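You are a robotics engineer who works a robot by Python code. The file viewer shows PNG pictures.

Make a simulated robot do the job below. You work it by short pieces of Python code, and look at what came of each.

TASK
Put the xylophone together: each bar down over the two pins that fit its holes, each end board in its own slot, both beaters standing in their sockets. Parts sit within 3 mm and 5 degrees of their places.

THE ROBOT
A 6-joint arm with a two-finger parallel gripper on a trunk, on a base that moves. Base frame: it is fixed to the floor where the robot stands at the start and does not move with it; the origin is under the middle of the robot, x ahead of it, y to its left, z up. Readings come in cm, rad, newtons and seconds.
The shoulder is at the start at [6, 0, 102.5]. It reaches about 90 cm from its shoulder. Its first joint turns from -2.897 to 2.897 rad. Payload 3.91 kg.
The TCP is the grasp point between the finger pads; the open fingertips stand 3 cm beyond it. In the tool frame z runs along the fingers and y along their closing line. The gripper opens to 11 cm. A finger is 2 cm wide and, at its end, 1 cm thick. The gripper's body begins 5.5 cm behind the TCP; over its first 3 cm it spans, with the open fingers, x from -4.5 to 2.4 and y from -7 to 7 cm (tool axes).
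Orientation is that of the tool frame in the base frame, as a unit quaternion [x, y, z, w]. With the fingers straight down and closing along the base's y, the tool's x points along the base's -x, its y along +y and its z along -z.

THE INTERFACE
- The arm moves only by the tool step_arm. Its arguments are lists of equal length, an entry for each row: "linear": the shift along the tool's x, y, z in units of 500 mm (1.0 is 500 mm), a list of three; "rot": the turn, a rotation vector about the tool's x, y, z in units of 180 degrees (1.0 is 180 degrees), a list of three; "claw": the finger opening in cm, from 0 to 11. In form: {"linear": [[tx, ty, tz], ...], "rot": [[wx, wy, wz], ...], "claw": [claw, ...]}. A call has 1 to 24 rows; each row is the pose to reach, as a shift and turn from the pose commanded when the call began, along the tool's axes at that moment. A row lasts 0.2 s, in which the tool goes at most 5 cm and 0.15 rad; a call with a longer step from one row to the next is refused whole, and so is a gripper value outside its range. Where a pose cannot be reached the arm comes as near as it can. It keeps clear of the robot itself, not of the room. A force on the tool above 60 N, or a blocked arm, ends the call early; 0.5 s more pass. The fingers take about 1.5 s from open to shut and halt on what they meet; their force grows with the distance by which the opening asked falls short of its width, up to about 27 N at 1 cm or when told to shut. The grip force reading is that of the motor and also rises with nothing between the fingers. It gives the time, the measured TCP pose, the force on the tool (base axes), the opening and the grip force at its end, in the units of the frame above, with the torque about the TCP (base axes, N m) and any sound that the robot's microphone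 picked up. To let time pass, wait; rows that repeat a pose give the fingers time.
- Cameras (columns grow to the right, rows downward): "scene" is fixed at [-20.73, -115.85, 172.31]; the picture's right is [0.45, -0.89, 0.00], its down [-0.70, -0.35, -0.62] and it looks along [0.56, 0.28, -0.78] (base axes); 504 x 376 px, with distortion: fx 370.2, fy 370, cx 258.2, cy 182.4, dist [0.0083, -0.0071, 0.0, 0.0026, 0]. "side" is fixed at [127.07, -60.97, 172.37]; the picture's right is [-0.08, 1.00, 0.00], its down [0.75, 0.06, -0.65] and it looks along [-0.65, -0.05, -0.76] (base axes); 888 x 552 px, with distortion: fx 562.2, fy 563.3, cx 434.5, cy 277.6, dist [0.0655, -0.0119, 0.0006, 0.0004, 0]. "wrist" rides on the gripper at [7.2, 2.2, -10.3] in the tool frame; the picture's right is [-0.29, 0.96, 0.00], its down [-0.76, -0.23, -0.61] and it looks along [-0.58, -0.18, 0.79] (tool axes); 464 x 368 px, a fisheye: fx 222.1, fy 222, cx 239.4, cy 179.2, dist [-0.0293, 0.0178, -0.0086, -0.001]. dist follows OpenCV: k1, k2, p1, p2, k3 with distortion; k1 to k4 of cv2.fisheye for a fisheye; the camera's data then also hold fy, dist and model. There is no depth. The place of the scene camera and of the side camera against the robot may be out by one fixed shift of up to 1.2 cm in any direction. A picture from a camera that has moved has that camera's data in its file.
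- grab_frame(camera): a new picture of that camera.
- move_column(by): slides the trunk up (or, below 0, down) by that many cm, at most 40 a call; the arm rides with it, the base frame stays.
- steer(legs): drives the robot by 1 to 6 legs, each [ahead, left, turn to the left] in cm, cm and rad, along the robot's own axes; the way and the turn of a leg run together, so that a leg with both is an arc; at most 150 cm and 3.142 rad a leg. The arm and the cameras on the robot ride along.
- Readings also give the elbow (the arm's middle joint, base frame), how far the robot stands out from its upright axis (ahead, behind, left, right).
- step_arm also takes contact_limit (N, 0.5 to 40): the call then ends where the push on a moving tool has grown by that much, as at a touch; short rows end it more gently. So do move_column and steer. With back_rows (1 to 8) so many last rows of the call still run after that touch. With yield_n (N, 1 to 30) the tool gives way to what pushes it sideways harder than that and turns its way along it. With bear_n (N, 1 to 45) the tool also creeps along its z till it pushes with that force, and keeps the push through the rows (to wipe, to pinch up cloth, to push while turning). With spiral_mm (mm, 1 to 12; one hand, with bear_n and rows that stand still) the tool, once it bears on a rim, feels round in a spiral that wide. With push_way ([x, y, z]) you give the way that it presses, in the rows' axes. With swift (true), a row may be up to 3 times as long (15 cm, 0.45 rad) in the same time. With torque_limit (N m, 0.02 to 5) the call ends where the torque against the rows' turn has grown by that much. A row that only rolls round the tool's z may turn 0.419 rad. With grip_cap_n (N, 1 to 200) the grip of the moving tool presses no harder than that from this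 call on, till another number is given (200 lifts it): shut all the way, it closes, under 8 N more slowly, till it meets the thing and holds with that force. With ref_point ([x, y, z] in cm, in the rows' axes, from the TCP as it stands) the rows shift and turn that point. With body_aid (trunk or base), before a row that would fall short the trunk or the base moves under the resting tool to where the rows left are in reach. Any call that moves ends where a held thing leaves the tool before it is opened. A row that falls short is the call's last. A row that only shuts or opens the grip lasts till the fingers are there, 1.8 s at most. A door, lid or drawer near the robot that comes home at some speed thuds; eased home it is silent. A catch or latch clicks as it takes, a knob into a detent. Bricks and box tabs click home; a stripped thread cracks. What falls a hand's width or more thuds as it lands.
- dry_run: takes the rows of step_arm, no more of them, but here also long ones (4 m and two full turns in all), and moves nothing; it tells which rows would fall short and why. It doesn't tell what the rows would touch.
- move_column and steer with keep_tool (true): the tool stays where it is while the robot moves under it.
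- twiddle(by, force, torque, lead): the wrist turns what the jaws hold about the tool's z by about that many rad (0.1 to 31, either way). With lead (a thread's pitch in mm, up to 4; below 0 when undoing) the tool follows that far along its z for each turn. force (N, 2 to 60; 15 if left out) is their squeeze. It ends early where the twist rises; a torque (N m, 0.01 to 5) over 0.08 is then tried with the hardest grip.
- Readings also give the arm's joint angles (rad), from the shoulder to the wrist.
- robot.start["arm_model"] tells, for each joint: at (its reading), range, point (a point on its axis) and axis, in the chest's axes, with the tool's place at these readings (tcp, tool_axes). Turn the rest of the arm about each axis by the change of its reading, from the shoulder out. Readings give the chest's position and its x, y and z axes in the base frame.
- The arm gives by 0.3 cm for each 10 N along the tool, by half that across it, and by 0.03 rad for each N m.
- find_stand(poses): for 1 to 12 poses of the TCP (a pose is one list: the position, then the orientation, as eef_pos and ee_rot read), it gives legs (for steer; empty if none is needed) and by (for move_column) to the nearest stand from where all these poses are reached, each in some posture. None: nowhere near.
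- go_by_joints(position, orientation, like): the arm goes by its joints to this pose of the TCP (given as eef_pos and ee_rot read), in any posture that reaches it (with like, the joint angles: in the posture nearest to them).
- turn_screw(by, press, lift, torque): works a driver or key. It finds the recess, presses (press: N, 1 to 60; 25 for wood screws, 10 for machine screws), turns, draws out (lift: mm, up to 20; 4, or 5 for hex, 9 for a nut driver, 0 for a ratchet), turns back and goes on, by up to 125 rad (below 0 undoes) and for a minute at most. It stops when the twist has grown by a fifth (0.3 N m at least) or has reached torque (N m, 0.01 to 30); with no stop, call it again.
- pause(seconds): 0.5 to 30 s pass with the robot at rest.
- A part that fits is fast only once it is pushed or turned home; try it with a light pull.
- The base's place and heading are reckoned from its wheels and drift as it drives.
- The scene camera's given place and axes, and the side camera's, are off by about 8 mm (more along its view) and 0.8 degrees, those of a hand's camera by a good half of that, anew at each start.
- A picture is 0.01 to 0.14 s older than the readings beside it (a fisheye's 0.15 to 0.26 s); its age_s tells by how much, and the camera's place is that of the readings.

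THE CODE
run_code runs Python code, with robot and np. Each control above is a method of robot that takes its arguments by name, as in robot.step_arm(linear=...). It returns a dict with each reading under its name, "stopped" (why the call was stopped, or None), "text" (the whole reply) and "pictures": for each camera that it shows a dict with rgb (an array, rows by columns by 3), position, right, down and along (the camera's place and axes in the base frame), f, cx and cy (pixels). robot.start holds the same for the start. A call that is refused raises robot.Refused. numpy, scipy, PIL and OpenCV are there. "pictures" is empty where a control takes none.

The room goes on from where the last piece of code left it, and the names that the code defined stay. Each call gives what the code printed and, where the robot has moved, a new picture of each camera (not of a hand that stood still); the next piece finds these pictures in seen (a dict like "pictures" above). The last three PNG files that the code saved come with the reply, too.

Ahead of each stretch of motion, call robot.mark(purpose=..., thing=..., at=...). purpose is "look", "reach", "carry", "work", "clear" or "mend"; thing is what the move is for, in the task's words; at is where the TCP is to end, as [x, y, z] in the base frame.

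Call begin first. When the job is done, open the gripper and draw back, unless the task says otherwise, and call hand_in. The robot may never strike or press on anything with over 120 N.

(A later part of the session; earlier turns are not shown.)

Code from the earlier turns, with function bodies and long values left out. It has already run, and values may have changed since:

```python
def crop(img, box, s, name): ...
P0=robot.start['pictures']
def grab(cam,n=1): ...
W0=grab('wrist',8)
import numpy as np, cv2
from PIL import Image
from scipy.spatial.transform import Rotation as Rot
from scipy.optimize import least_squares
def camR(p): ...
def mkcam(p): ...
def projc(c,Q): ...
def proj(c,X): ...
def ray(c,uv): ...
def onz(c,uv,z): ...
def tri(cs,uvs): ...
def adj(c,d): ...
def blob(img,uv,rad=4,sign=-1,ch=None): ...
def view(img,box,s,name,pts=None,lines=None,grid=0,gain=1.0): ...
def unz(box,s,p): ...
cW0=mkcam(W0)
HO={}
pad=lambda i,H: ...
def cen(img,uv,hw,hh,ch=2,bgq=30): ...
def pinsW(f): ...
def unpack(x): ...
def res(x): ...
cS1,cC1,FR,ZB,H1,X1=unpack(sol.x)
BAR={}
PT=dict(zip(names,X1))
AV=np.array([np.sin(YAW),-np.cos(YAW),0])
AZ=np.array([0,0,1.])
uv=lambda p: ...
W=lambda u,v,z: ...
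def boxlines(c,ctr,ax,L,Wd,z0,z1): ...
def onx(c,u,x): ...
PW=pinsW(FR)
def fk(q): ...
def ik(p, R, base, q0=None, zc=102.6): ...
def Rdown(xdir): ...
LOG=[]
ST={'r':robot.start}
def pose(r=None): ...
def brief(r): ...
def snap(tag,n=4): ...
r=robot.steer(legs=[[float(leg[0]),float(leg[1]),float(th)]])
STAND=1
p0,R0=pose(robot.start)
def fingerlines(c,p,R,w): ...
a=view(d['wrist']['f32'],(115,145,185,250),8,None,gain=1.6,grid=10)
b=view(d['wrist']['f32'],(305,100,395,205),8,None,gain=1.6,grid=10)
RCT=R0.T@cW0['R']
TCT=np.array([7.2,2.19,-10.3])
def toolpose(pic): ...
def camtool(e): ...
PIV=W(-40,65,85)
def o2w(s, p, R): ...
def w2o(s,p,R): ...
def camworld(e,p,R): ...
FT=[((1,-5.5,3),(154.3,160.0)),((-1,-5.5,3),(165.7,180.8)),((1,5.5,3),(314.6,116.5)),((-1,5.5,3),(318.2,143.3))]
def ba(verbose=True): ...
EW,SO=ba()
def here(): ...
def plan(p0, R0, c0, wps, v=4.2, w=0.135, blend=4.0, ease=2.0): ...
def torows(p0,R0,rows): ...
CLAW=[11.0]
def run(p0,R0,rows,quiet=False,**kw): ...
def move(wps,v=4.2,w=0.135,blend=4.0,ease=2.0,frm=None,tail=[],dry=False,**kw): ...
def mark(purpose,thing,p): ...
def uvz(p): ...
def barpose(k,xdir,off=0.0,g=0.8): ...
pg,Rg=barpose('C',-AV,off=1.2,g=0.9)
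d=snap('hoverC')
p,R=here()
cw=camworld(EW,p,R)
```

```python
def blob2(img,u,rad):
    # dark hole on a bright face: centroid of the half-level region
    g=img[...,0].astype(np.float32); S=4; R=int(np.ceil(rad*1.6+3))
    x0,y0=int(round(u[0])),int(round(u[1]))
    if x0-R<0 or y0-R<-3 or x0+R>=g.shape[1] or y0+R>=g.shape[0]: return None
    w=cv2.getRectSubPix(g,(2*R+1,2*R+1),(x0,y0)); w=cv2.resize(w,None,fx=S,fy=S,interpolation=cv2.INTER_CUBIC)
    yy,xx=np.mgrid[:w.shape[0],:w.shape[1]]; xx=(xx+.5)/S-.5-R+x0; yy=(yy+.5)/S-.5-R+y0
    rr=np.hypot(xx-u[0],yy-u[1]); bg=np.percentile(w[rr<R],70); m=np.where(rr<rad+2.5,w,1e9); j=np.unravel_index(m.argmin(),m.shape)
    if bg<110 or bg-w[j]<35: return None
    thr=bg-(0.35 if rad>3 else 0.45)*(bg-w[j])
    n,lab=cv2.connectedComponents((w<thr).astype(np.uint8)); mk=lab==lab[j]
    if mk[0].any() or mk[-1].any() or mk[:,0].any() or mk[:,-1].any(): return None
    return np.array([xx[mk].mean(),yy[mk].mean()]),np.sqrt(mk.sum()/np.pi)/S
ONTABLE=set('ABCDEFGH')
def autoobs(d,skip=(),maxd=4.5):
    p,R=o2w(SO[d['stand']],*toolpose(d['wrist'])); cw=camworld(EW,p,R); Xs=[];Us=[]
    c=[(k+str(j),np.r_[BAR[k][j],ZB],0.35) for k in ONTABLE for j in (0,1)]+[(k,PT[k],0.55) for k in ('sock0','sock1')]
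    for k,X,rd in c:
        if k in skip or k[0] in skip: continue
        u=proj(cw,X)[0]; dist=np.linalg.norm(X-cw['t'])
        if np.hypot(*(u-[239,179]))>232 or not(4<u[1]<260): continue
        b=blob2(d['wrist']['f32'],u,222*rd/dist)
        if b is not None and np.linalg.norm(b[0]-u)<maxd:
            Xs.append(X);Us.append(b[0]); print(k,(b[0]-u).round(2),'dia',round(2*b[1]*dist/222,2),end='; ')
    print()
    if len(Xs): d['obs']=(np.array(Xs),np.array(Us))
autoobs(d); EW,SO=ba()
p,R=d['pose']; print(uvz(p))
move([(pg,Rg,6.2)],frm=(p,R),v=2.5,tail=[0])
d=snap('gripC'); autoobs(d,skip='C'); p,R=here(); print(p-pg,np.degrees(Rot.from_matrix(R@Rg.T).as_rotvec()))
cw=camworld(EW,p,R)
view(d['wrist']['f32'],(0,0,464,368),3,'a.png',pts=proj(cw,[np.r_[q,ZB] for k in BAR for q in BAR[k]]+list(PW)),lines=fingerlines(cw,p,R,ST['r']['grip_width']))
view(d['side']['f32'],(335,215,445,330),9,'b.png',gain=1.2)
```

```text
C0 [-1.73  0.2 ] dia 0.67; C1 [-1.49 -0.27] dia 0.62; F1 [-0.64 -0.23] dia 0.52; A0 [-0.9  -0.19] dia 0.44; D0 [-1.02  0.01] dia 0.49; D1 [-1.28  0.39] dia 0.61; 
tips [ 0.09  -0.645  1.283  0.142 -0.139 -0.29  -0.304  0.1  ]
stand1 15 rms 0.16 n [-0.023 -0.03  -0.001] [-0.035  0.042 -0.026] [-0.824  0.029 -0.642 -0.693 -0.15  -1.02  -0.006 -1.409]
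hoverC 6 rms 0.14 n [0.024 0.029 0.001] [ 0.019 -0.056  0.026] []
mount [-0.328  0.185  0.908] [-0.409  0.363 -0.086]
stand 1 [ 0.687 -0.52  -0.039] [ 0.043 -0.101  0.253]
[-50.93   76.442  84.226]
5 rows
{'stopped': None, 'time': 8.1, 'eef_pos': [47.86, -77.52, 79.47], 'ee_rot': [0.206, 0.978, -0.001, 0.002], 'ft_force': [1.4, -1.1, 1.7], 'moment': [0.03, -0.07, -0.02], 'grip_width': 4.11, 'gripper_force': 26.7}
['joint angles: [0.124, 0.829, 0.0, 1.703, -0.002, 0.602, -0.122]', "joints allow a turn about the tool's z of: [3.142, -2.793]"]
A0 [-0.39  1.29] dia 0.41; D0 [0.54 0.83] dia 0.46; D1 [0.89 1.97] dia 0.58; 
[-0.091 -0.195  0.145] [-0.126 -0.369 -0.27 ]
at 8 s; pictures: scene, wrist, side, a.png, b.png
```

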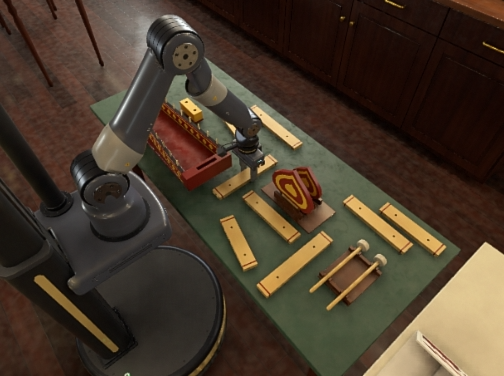

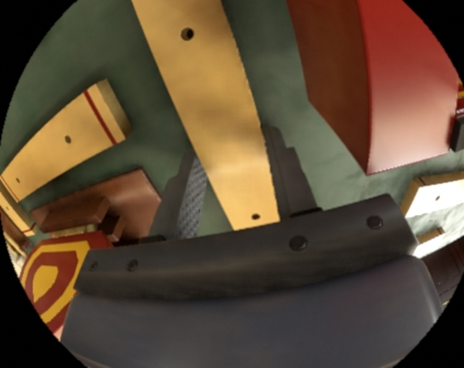

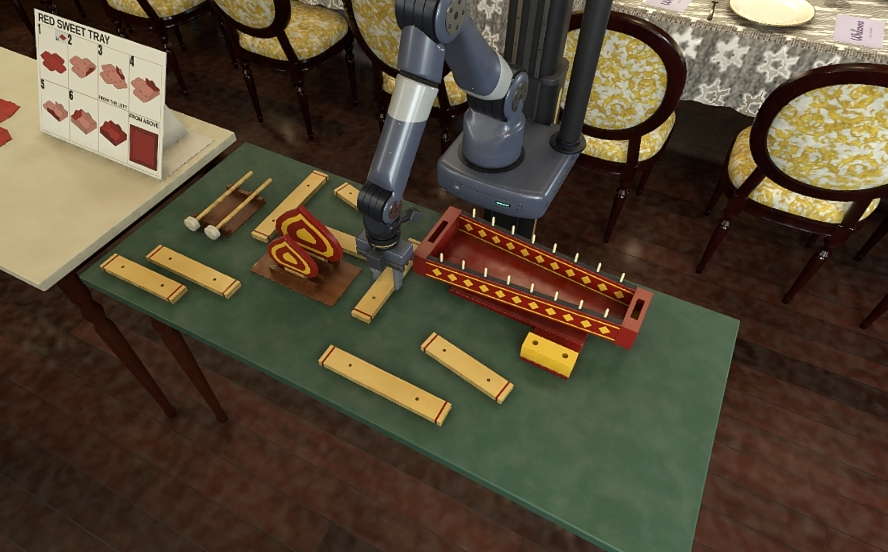

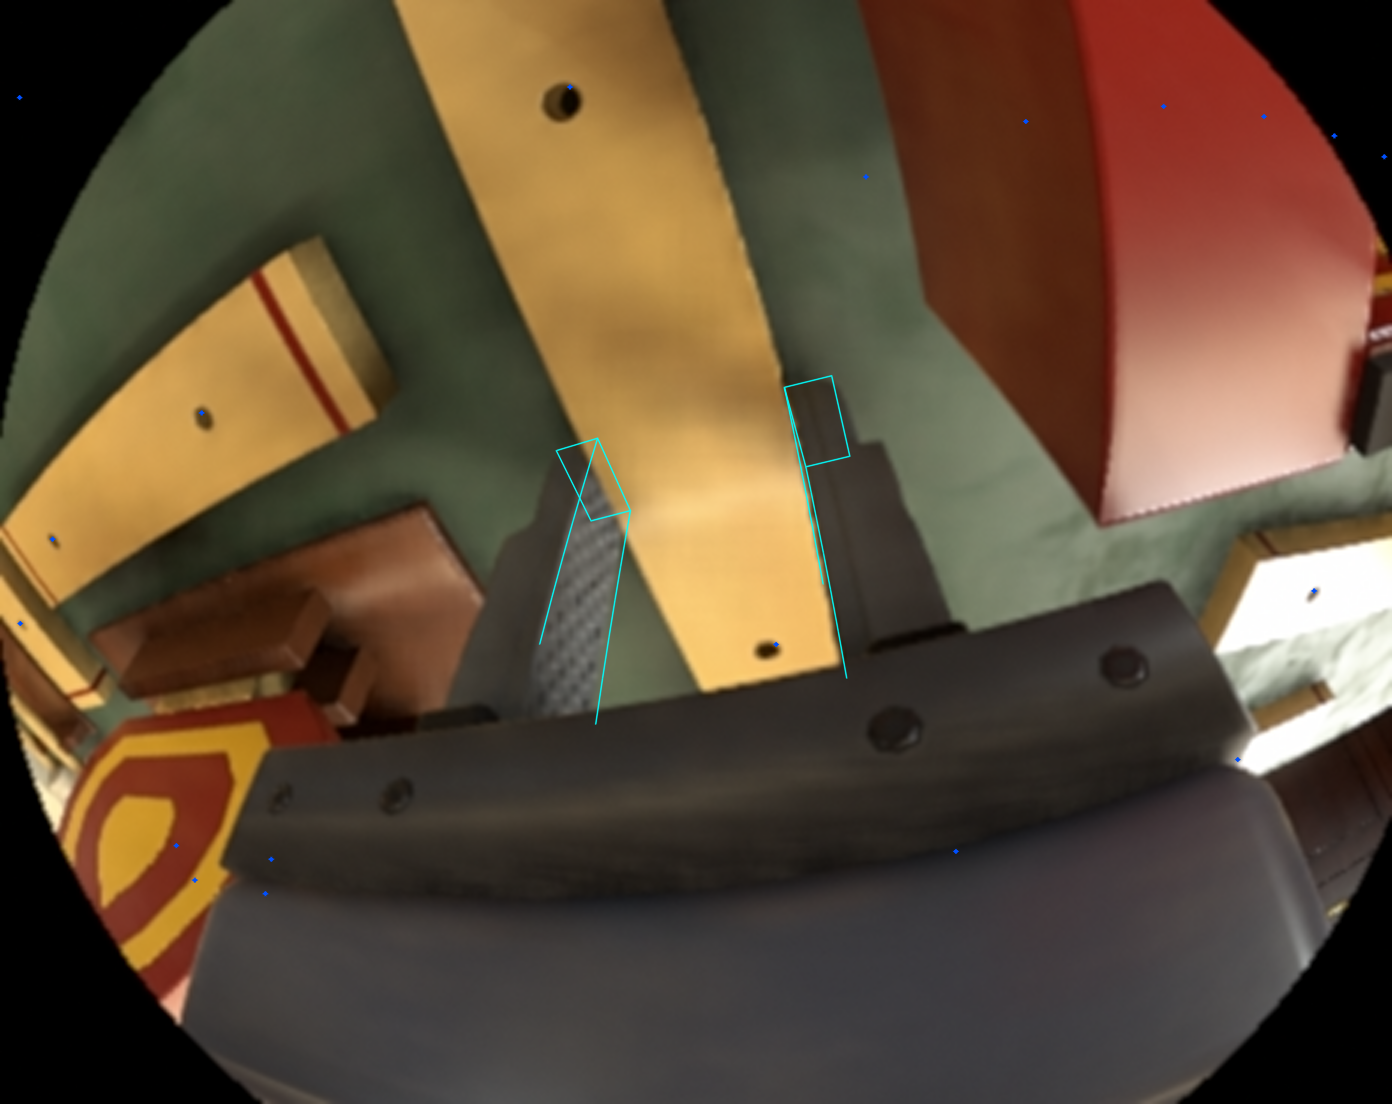

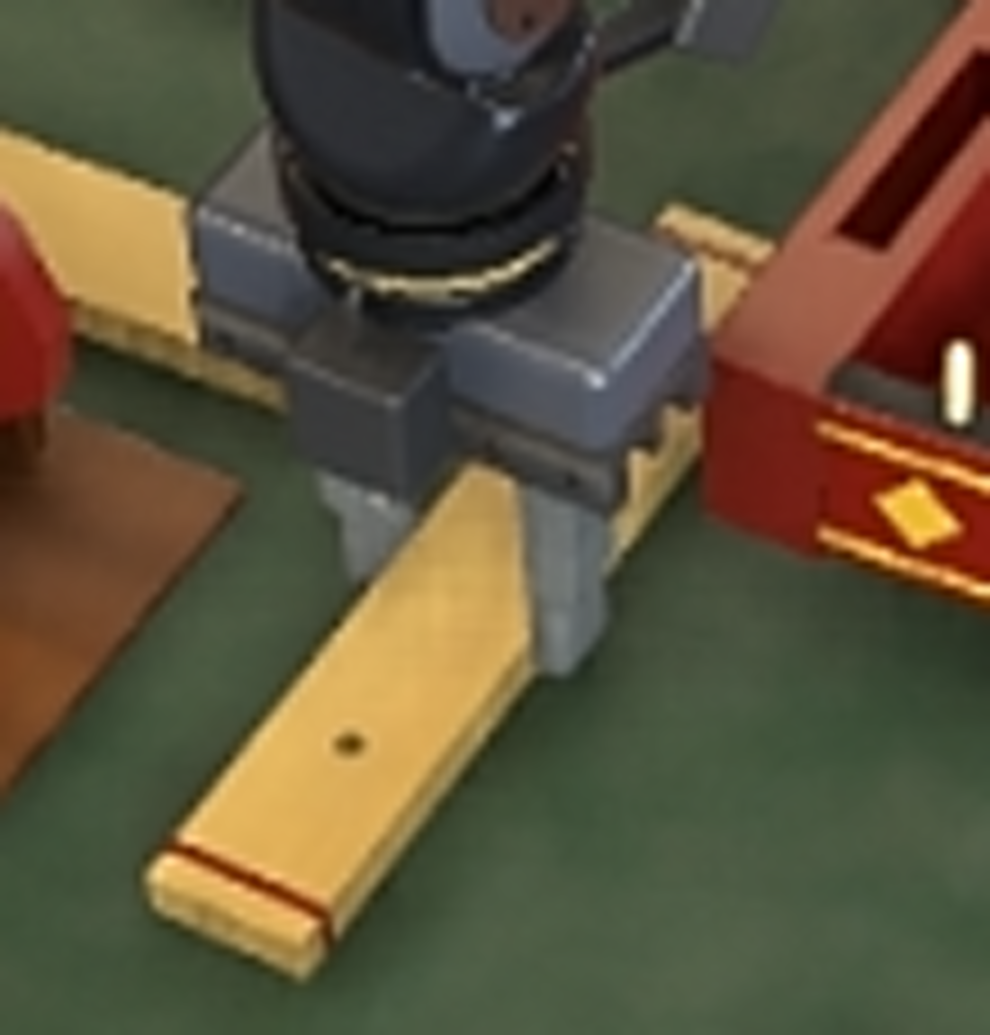

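```python
def held(d,k,guess,show=True):
    ct=camtool(EW); D=np.linalg.norm(BAR[k][0]-BAR[k][1]); us=[]
    for X in guess:
        u=proj(ct,X)[0]; b=blob2(d['wrist']['f32'],u,222*0.35/np.linalg.norm(X-ct['t'])+1.5); us.append(None if b is None else b[0])
    if any(u is None for u in us): print('holes',us); return None
    s=least_squares(lambda z:np.linalg.norm(np.diff(onz(ct,us,z[0]),axis=0))-D,[2.1]); Hh=onz(ct,us,s.x[0])
    if show: print('holes px',us,'in tool',Hh[0],Hh[1])
    d['hpx']=us
    return Hh
HT=held(d,'C',np.array([[7.8,0,2.2],[-5.7,0,2.2]]))
PINTOP=87.55; FELT=85.05; TH=1.45
def placepose(i,HT,zbot):
    # tool pose that sets the holes (tool frame HT: near, far) over pin pair i with the bar's underside at zbot
    a=HT[0]-HT[1]; ang=np.arctan2(a[1],a[0])
    R=Rdown(PW[i]-PW[i+8])@Rot.from_rotvec([0,0,-ang]).as_matrix()
    c=(PW[i]+PW[i+8])/2; c[2]=zbot+TH
    return c-R@HT.mean(0),R
pp,Rp=placepose(2,HT,PINTOP+0.7); print(uvz(pp))
mark('carry','bar for the third pair of pins',pp)
ONTABLE.discard('C')
up=pg.copy(); up[2]=pp[2]+2
move([(up,Rg,0),(pp+AZ*2,Rp,0),(pp,Rp,0)],frm=(pg,Rg),blend=[3,2])
d=snap('overC'); HT=held(d,'C',HT); p,R=here(); print(p-pp,np.degrees(Rot.from_matrix(R@Rp.T).as_rotvec()))
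cw=camworld(EW,p,R)
view(d['wrist']['f32'],(0,0,464,260),4,'a.png',pts=proj(cw,np.vstack([PW+AZ*1.25,PW-AZ*1.25])))
view(d['side']['f32'],(425,195,575,315),9,'b.png',gain=1.2)
view(d['scene']['f32'],(125,90,245,190),10,'c.png',gain=1.2)
```

```text
holes px [array([187.042,  33.701]), array([255.243, 216.359])] in tool [ 7.759 -0.061  2.328] [-5.757 -0.045  2.328]
[-30.549  65.807  92.028]
12 rows
{'stopped': 'stopped in row 8: the held thing left the tool; the commanded pose is now the measured one', 'time': 10.0, 'eef_pos': [47.58, -72.96, 94.07], 'ee_rot': [0.206, 0.978, -0.002, 0.002], 'ft_force': [-0.2, -0.2, -0.2], 'moment': [0.02, -0.01, 0.0], 'grip_width': 0.0, 'gripper_force': 18.7}
['joint angles: [0.023, 0.459, 0.0, 1.728, -0.003, 0.948, -0.021]', "joints allow a turn about the tool's z of: [2.967, -2.967]", 'stopped in row 8: the held thing left the tool; the commanded pose is now the measured one']
holes [None, None]
[  0.833 -18.415   2.074] [-0.284 -0.321  0.697]
at 10 s; pictures: scene, wrist, side, a.png, b.png, c.png
```

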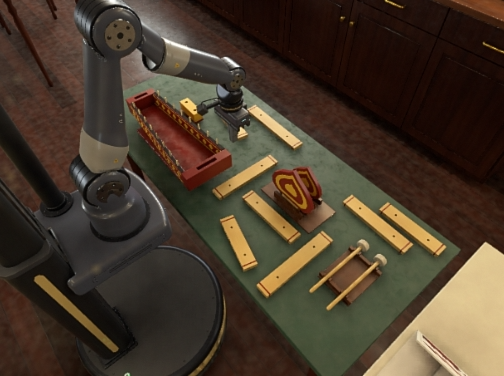

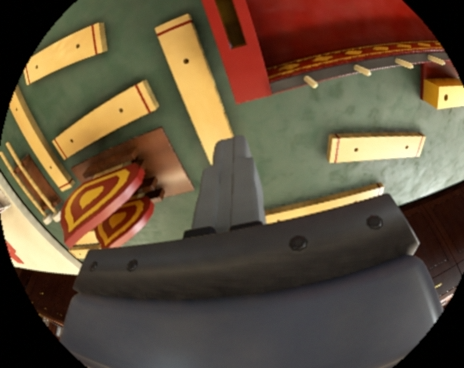

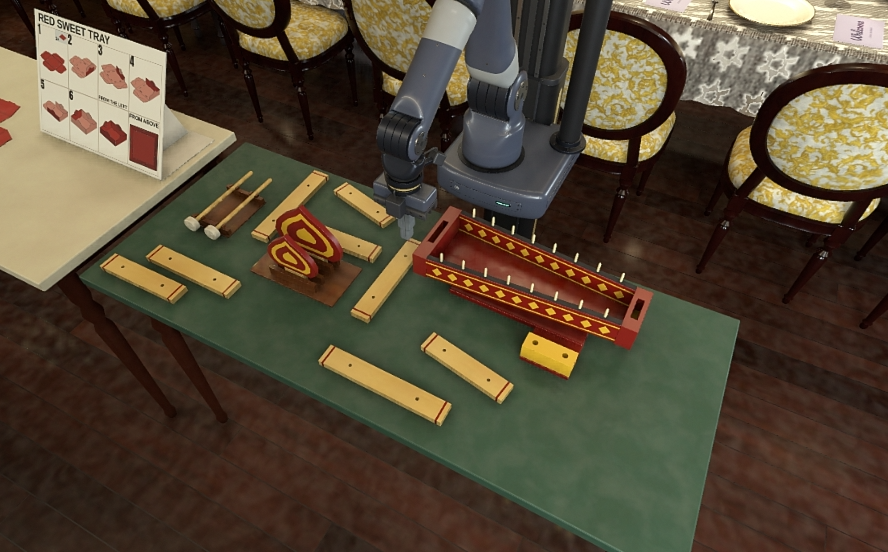

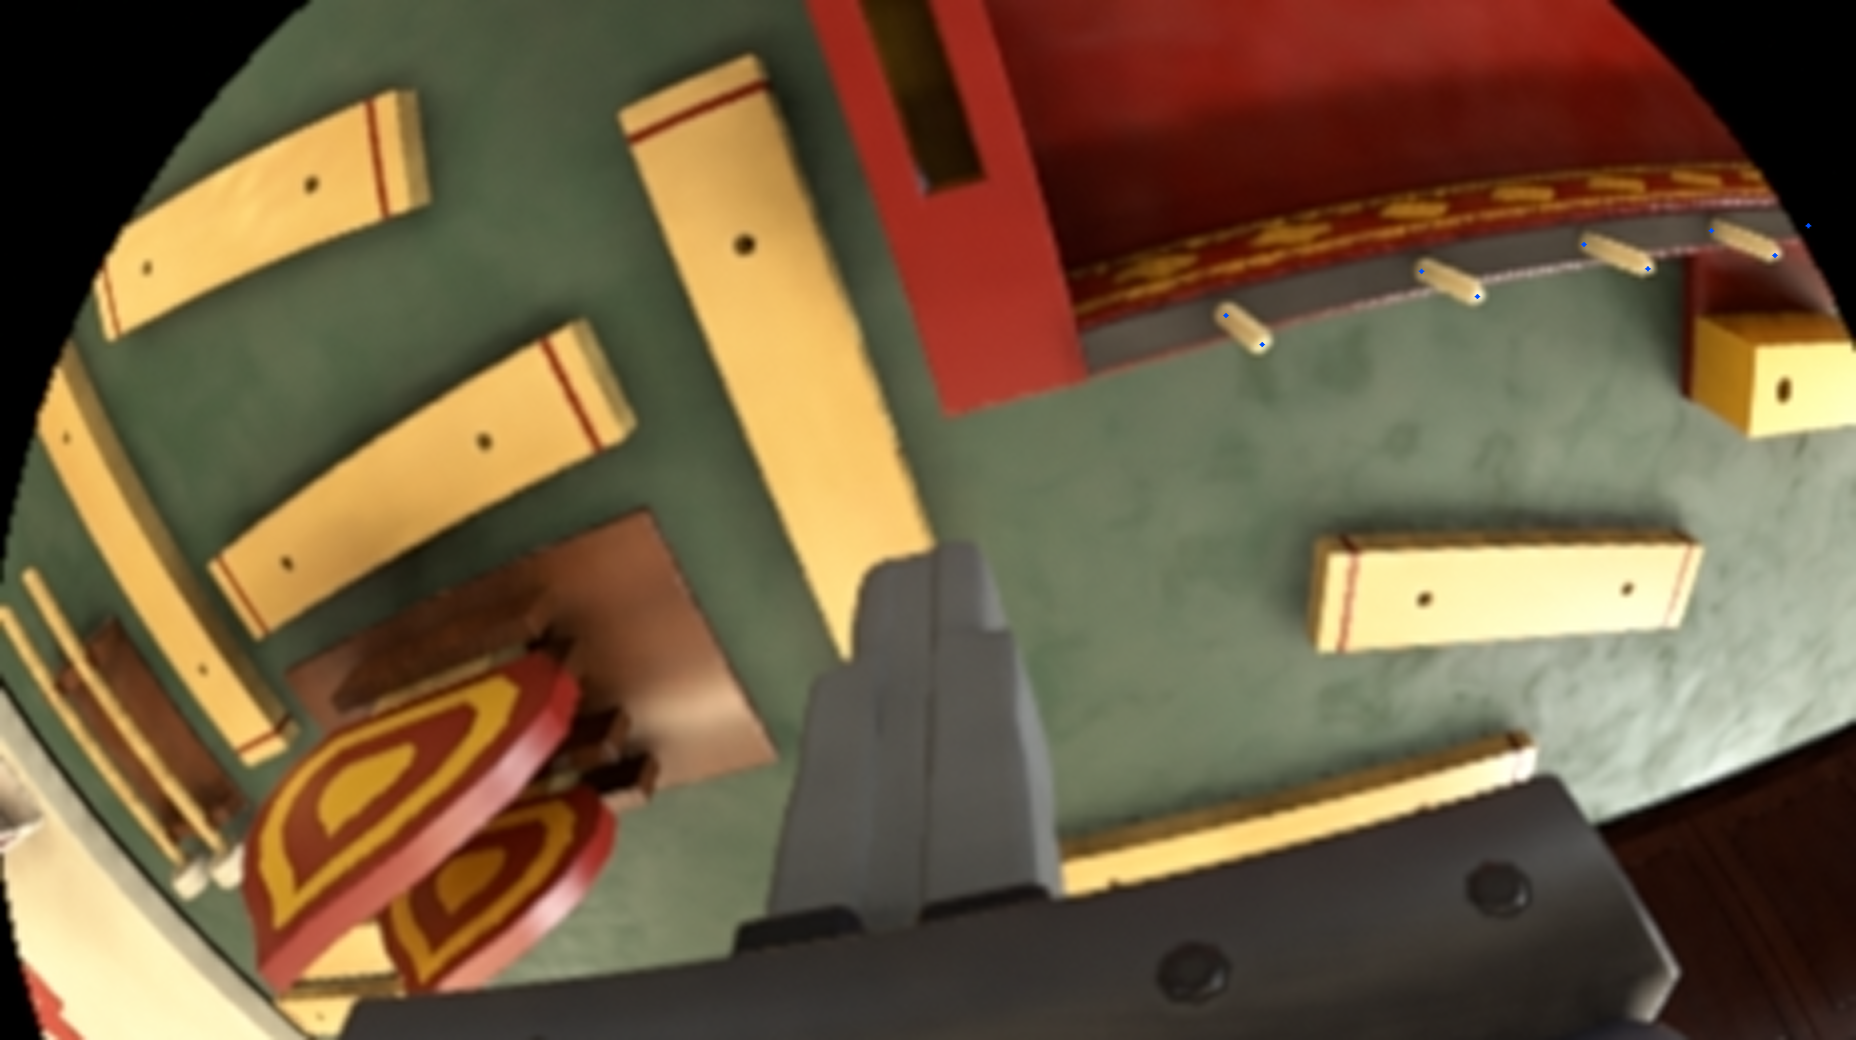

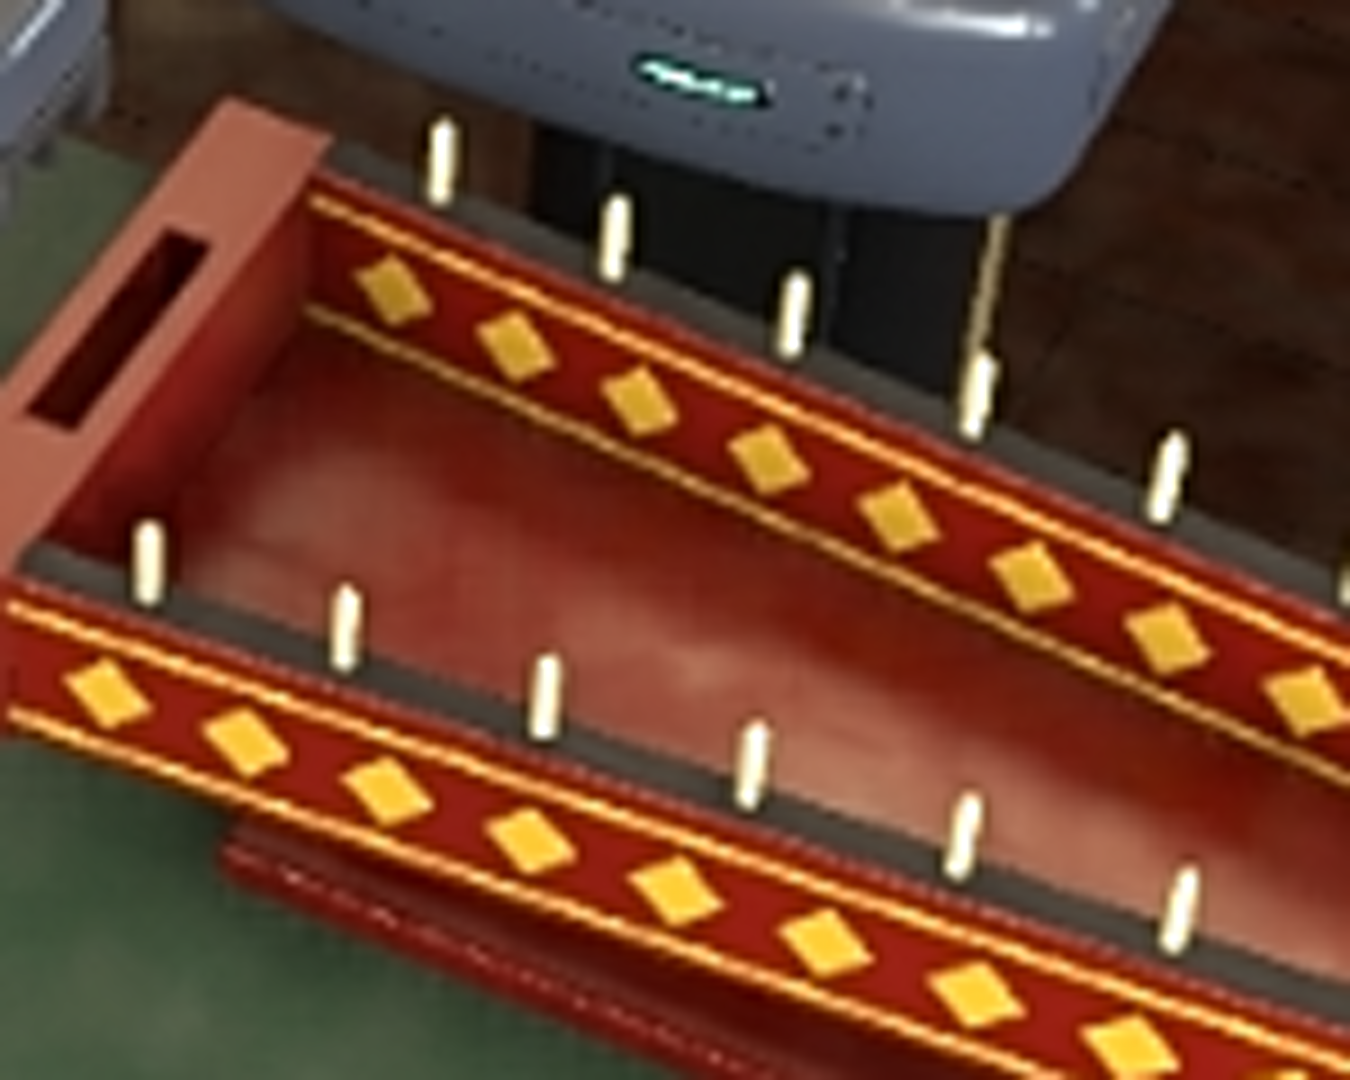

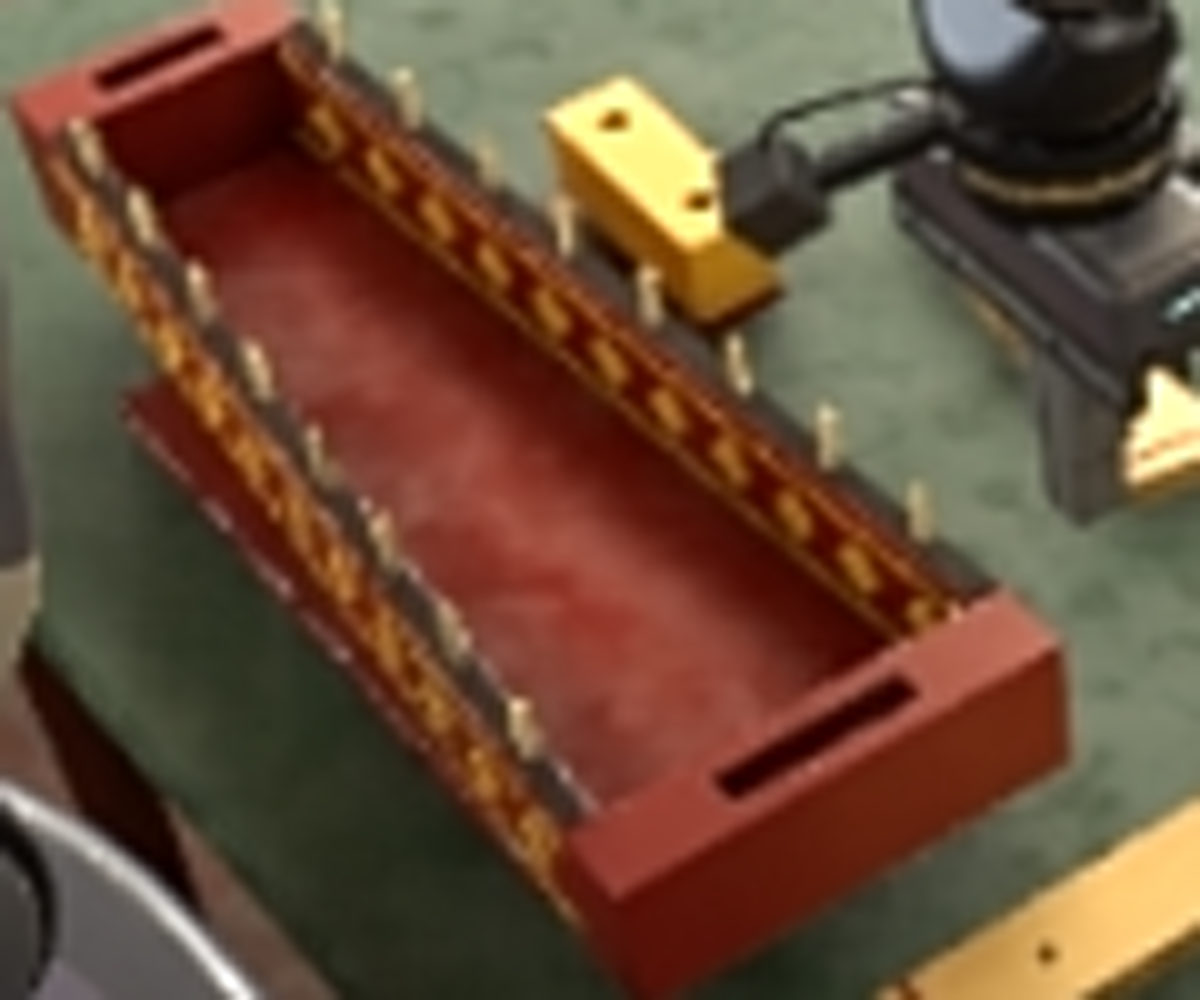

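```python
print(ST['r']['text'])
d=LOG[-1]; autoobs(d,skip='C'); EW,SO=ba()
hc=[L for L in LOG if L['tag']=='hoverC'][0]; gc=[L for L in LOG if L['tag']=='gripC'][0]
for L in (hc,gc,d): print(L['tag'],uvz(L['pose'][0]),np.degrees(Rot.from_matrix(L['pose'][1]@Rg.T).as_rotvec()))
# new place of C
for j in (0,1):
    a=blob(d['side']['f32'],HO['C'][j][0],3); b=blob(d['scene']['f32'],HO['C'][j][1],2.5)
    X,e=tri([cS1,cC1],[a,b]); print(j,uvz(X),e,'was',uv(BAR['C'][j]))
def edge(img,c,X,n,half=0.5,ch=0):
    ss=np.arange(-half,half,0.01); U=proj(c,X+ss[:,None]*n).astype(np.float32)
    pr=cv2.remap(img[...,ch].astype(np.float32),U[:,0][None],U[:,1][None],cv2.INTER_CUBIC)[0]
    lo,hi=pr[-8:].mean(),pr[:8].mean(); f=(pr-lo)/(hi-lo); return -half+f.sum()*0.01
cw=camworld(EW,*hc['pose']); p,q=BAR['C']; a=np.r_[q-p,0]/np.linalg.norm(q-p); n=np.cross(AZ,a); c=np.r_[(p+q)/2,ZB]
for t in (-7,-4,0,4,8): print(t,[round(2+edge(hc['wrist']['f32'],cw,c+a*t+n*s*2,n*s),3) for s in (1,-1)])
p,q=BAR['D']
L1=boxlines(cw,(p+q)/2,q-p,12.03/0.552,4.1,ZB-1.4,ZB)
a=view(hc['wrist']['f32'],(90,55,165,130),12,None,lines=L1,gain=1.2); b=view(hc['wrist']['f32'],(90,55,165,130),12,None,gain=1.2)
Image.fromarray(np.hstack([a,b])).save('a.png')
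a=view(gc['wrist']['f32'],(150,110,310,240),8,'b.png',gain=1.8)
a=view(gc['scene']['f32'],(232,150,282,195),18,'c.png',gain=1.3)
```

```text
time: 10.0
eef_pos: [47.58, -72.96, 94.07]
ee_rot: [0.206, 0.978, -0.002, 0.002]
ft_force: [-0.2, -0.2, -0.2]
moment: [0.02, -0.01, 0.0]
grip_width: 0.0
gripper_force: 18.7
joint angles: [0.023, 0.459, 0.0, 1.728, -0.003, 0.948, -0.021]
elbow: [24.15, -61.89, 136.44]
joints allow a turn about the tool's z of: [2.967, -2.967]
trunk travel left (down, up): [-46.5, 12.5]
robot x, y, heading: [6.46, -53.35, -0.416]
stands out: [49.8, 29.6, 29.6, 29.6]
chest position: [6.51, -53.8, 102.52]
chest axes: [[0.9145, -0.4046, -0.0006], [0.4046, 0.9145, -0.0004], [0.0007, 0.0002, 1.0]]
stopped in row 8: the held thing left the tool; the commanded pose is now the measured one
F1 [-0.28  0.39] dia 0.56; H0 [-0.4   0.34] dia 0.68; A0 [0.06 0.4 ] dia 0.5; A1 [0.46 0.16] dia 0.49; D0 [-0.56  0.6 ] dia 0.56; D1 [-0.38  0.77] dia 0.55; E1 [-0.43  0.25] dia 0.54; sock0 [ 0.43 -0.17] dia 0.81; 
tips [ 0.068 -0.681  1.258  0.091 -0.118 -0.239 -0.321  0.125]
stand1 15 rms 0.16 n [-0.018 -0.043  0.019] [-0.041  0.033 -0.023] [-0.791  0.029 -0.637 -0.651 -0.179 -0.996 -0.006 -1.385]
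hoverC 6 rms 0.13 n [0.06  0.008 0.024] [ 0.006 -0.072  0.031] []
gripC 3 rms 0.15 n [-0.086  0.042  0.006] [-0.016  0.015  0.031] []
overC 8 rms 0.18 n [ 0.027 -0.008 -0.071] [ 0.032  0.001 -0.032] []
mount [-0.306  0.176  0.918] [-0.494  0.421 -0.096]
stand 1 [ 0.665 -0.494 -0.053] [ 0.067 -0.009  0.208]
hoverC [-50.928  76.442  84.221] [0.177 0.273 0.192]
gripC [-51.257  76.291  79.418] [-0.118 -0.262 -0.284]
overC [-46.982  74.138  94.006] [-0.225 -0.23  -0.362]
0 [-51.428  68.485  77.166] [array([ 0.1 , -0.03]), array([0.07, 0.01])] was [-51.178  68.481]
1 [-51.378  81.988  77.208] [array([-0.04,  0.01]), array([-0.03, -0.  ])] was [-50.961  81.996]
-7 [np.float32(2.038), np.float32(2.116)]
-4 [np.float32(2.084), np.float32(2.121)]
0 [np.float32(2.097), np.float32(2.107)]
4 [np.float32(2.152), np.float32(2.119)]
8 [np.float32(2.142), np.float32(2.112)]
at 10 s; pictures: a.png, b.png, c.png
```

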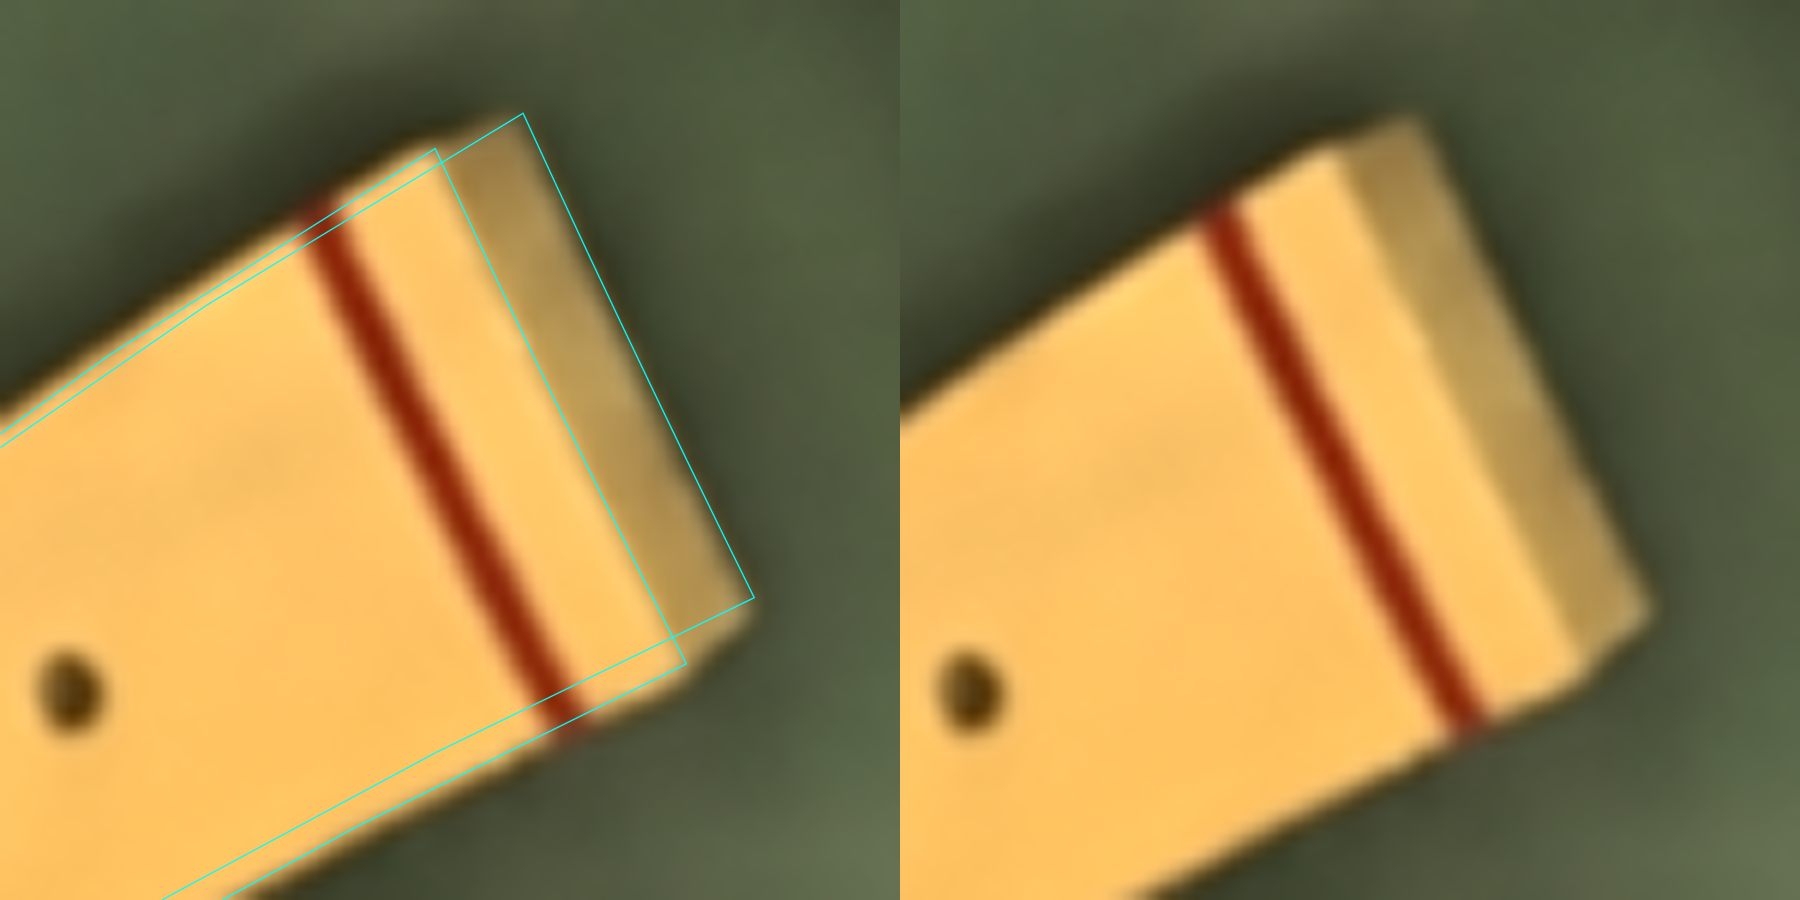

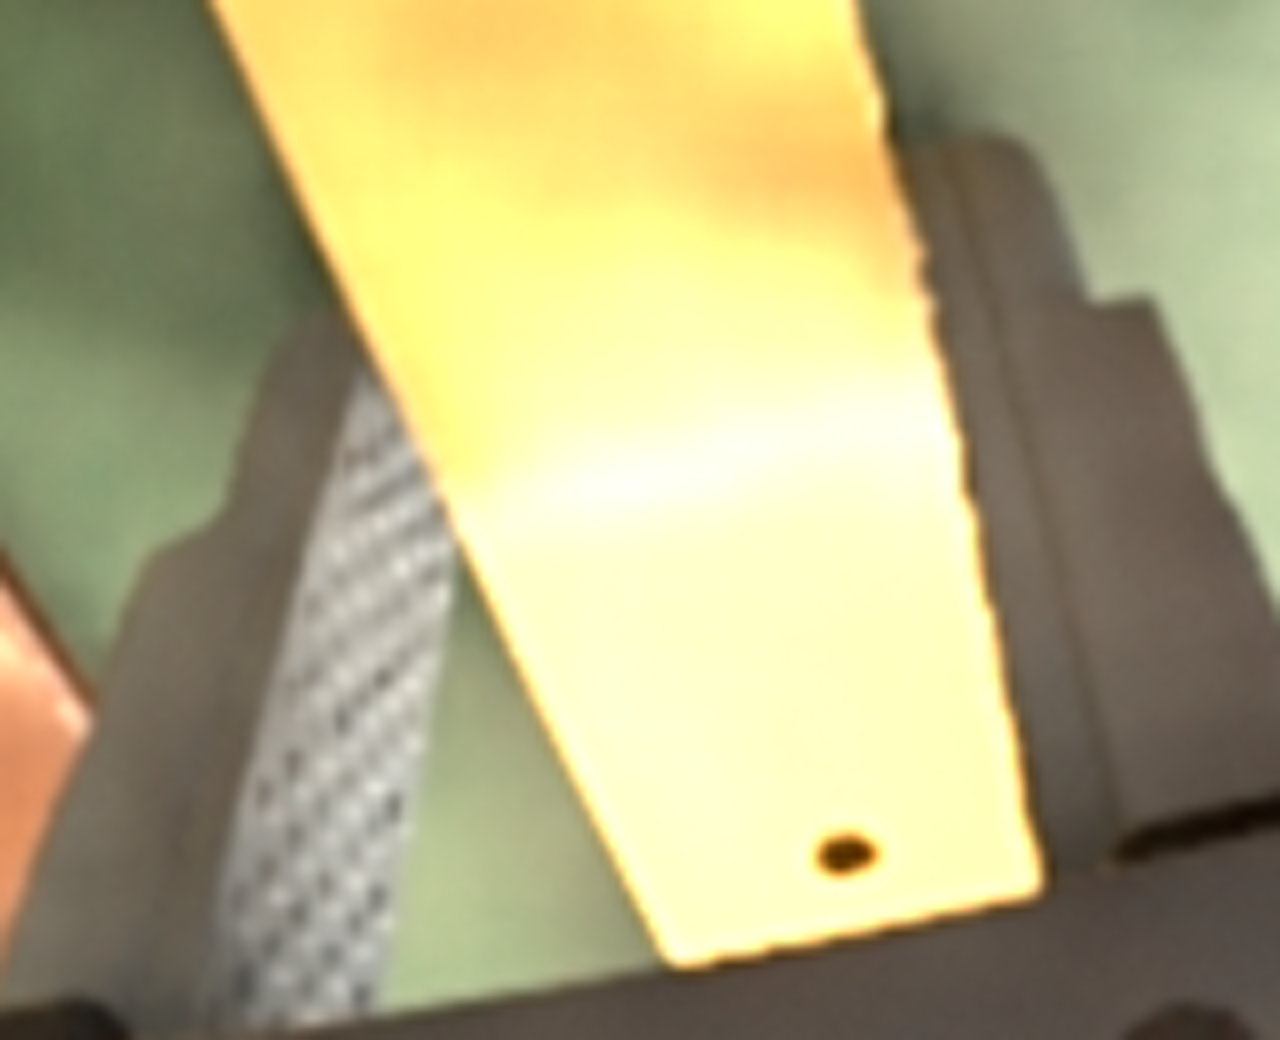

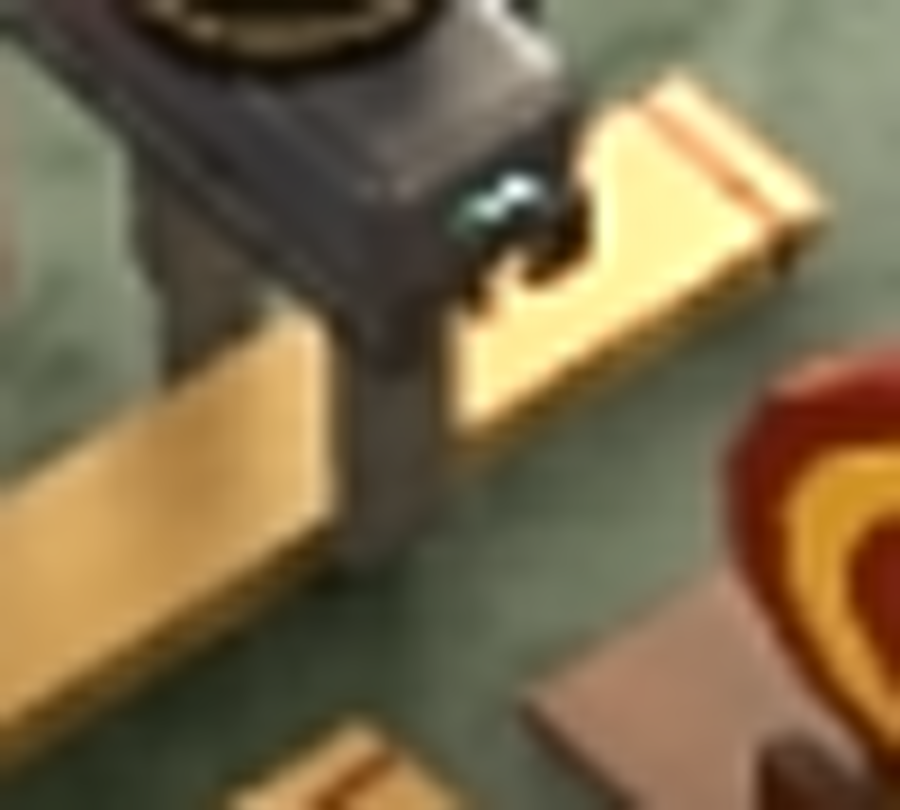

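```python
def remeasure(k,d):
    out=[]
    for j in (0,1):
        X0=np.r_[BAR[k][j],ZB]
        a=blob(d['side']['f32'],proj(cS1,X0)[0],3); b=blob(d['scene']['f32'],proj(cC1,X0)[0],2.5)
        X,e=tri([cS1,cC1],[a,b]); out.append(X[:2])
    return tuple(out)
BAR['C']=remeasure('C',d); ONTABLE.add('C')
pg,Rg=barpose('C',-AV,off=0.85,g=1.35); print(uvz(pg))
mark('mend','bar for the third pair of pins',pg)
move([(pg+AZ*11,Rg,5.0),(pg+AZ*1.0,Rg,6.2)],frm=d['pose'],blend=3)
d=snap('lowC'); autoobs(d); EW,SO=ba(False); p,R=d['pose']; print(uvz(p),uvz(pg),np.degrees(Rot.from_matrix(R@Rg.T).as_rotvec()))
view(d['wrist']['f32'],(0,0,464,260),3,'a.png')
```

```text
[-51.399  76.086  78.845]
6 rows
{'stopped': None, 'time': 11.5, 'eef_pos': [47.42, -77.86, 79.68], 'ee_rot': [0.211, 0.977, -0.003, 0.0], 'ft_force': [-0.1, -1.2, -0.6], 'moment': [0.01, -0.03, -0.04], 'grip_width': 6.13, 'gripper_force': 0.1}
['joint angles: [0.131, 0.822, 0.0, 1.71, -0.007, 0.607, -0.119]', "joints allow a turn about the tool's z of: [3.142, -2.793]"]
C0 [-0.54  0.71] dia 0.68; C1 [-0.97 -0.89] dia 0.54; A0 [-0.88 -0.17] dia 0.41; D0 [-0.07 -0.71] dia 0.45; D1 [ 0.24 -0.17] dia 0.58; 
[-51.542  75.99   79.734] [-51.399  76.086  78.845] [-0.115  0.082  0.019]
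at 12 s; pictures: scene, wrist, side, a.png
```

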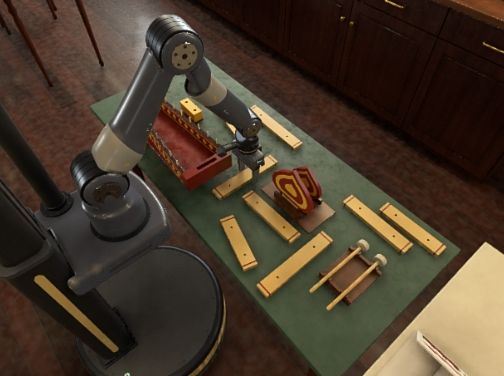

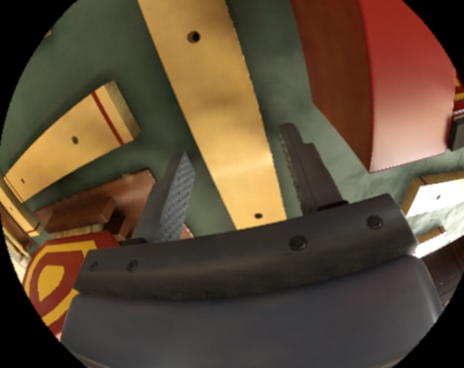

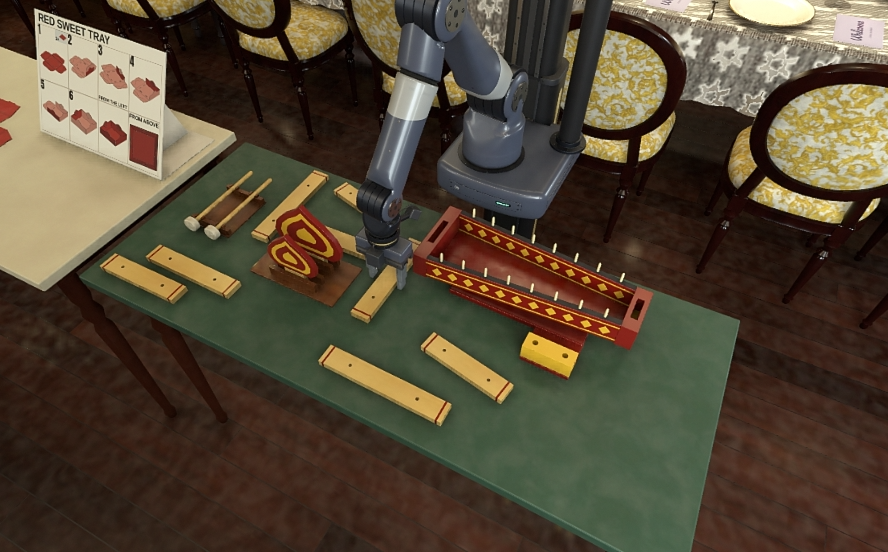

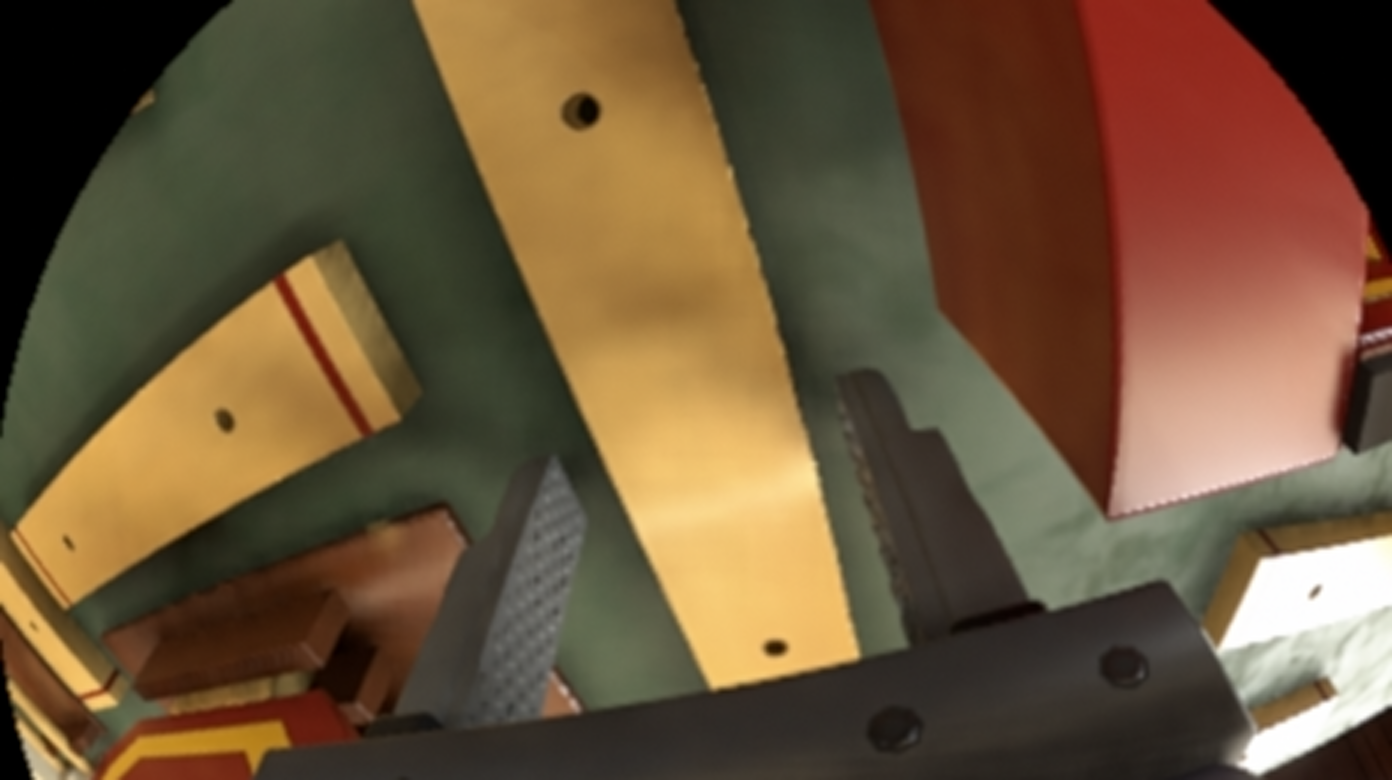

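```python
def line(p0,R0,p1,R1,n,c):
    rv=Rot.from_matrix(R0.T@R1).as_rotvec()
    return [(p0+(p1-p0)*t,R0@Rot.from_rotvec(rv*t).as_matrix(),c) for t in np.arange(1,n+1)/n]
p,R=d['pose']
rows=line(p,R,pg+AZ*0.3,Rg,2,6.2)+line(pg+AZ*0.3,Rg,pg-AZ*0.9,Rg,10,6.2)
run(p,R,rows,contact_limit=3)
d=snap('touchC'); autoobs(d); EW,SO=ba(False); p,R=d['pose']; print(uvz(p),uvz(pg),np.degrees(Rot.from_matrix(R@Rg.T).as_rotvec()))
held(d,'C',np.array([[7.6,0,1.7],[-5.9,0,1.7]]))
```

```text
12 rows
{'stopped': "stopped in row 6: the force on the tool changed by as much as was asked; the commanded pose now lies on the row's line, as far along as the tool got", 'time': 13.2, 'eef_pos': [47.84, -77.74, 79.05], 'ee_rot': [0.21, 0.978, -0.003, 0.0], 'ft_force': [-0.6, -0.6, 1.1], 'moment': [0.02, -0.01, 0.0], 'grip_width': 6.13, 'gripper_force': 0.1}
['joint angles: [0.126, 0.841, 0.0, 1.7, -0.007, 0.597, -0.113]', "joints allow a turn about the tool's z of: [3.142, -2.793]", "stopped in row 6: the force on the tool changed by as much as was asked; the commanded pose now lies on the row's line, as far along as the tool got"]
C0 [2.65 0.33] dia 0.67; C1 [ 0.98 -0.82] dia 0.57; A0 [ 0.15 -0.58] dia 0.42; D0 [ 0.58 -0.43] dia 0.46; D1 [ 1.44 -0.42] dia 0.58; 
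[-51.436  76.265  79.038] [-51.399  76.086  78.845] [-0.178 -0.013 -0.005]
holes px [array([186.983,  32.92 ]), array([256.325, 220.099])] in tool [7.77  0.038 1.88 ] [-5.732  0.026  1.88 ]
at 13 s; pictures: scene, wrist, side
```

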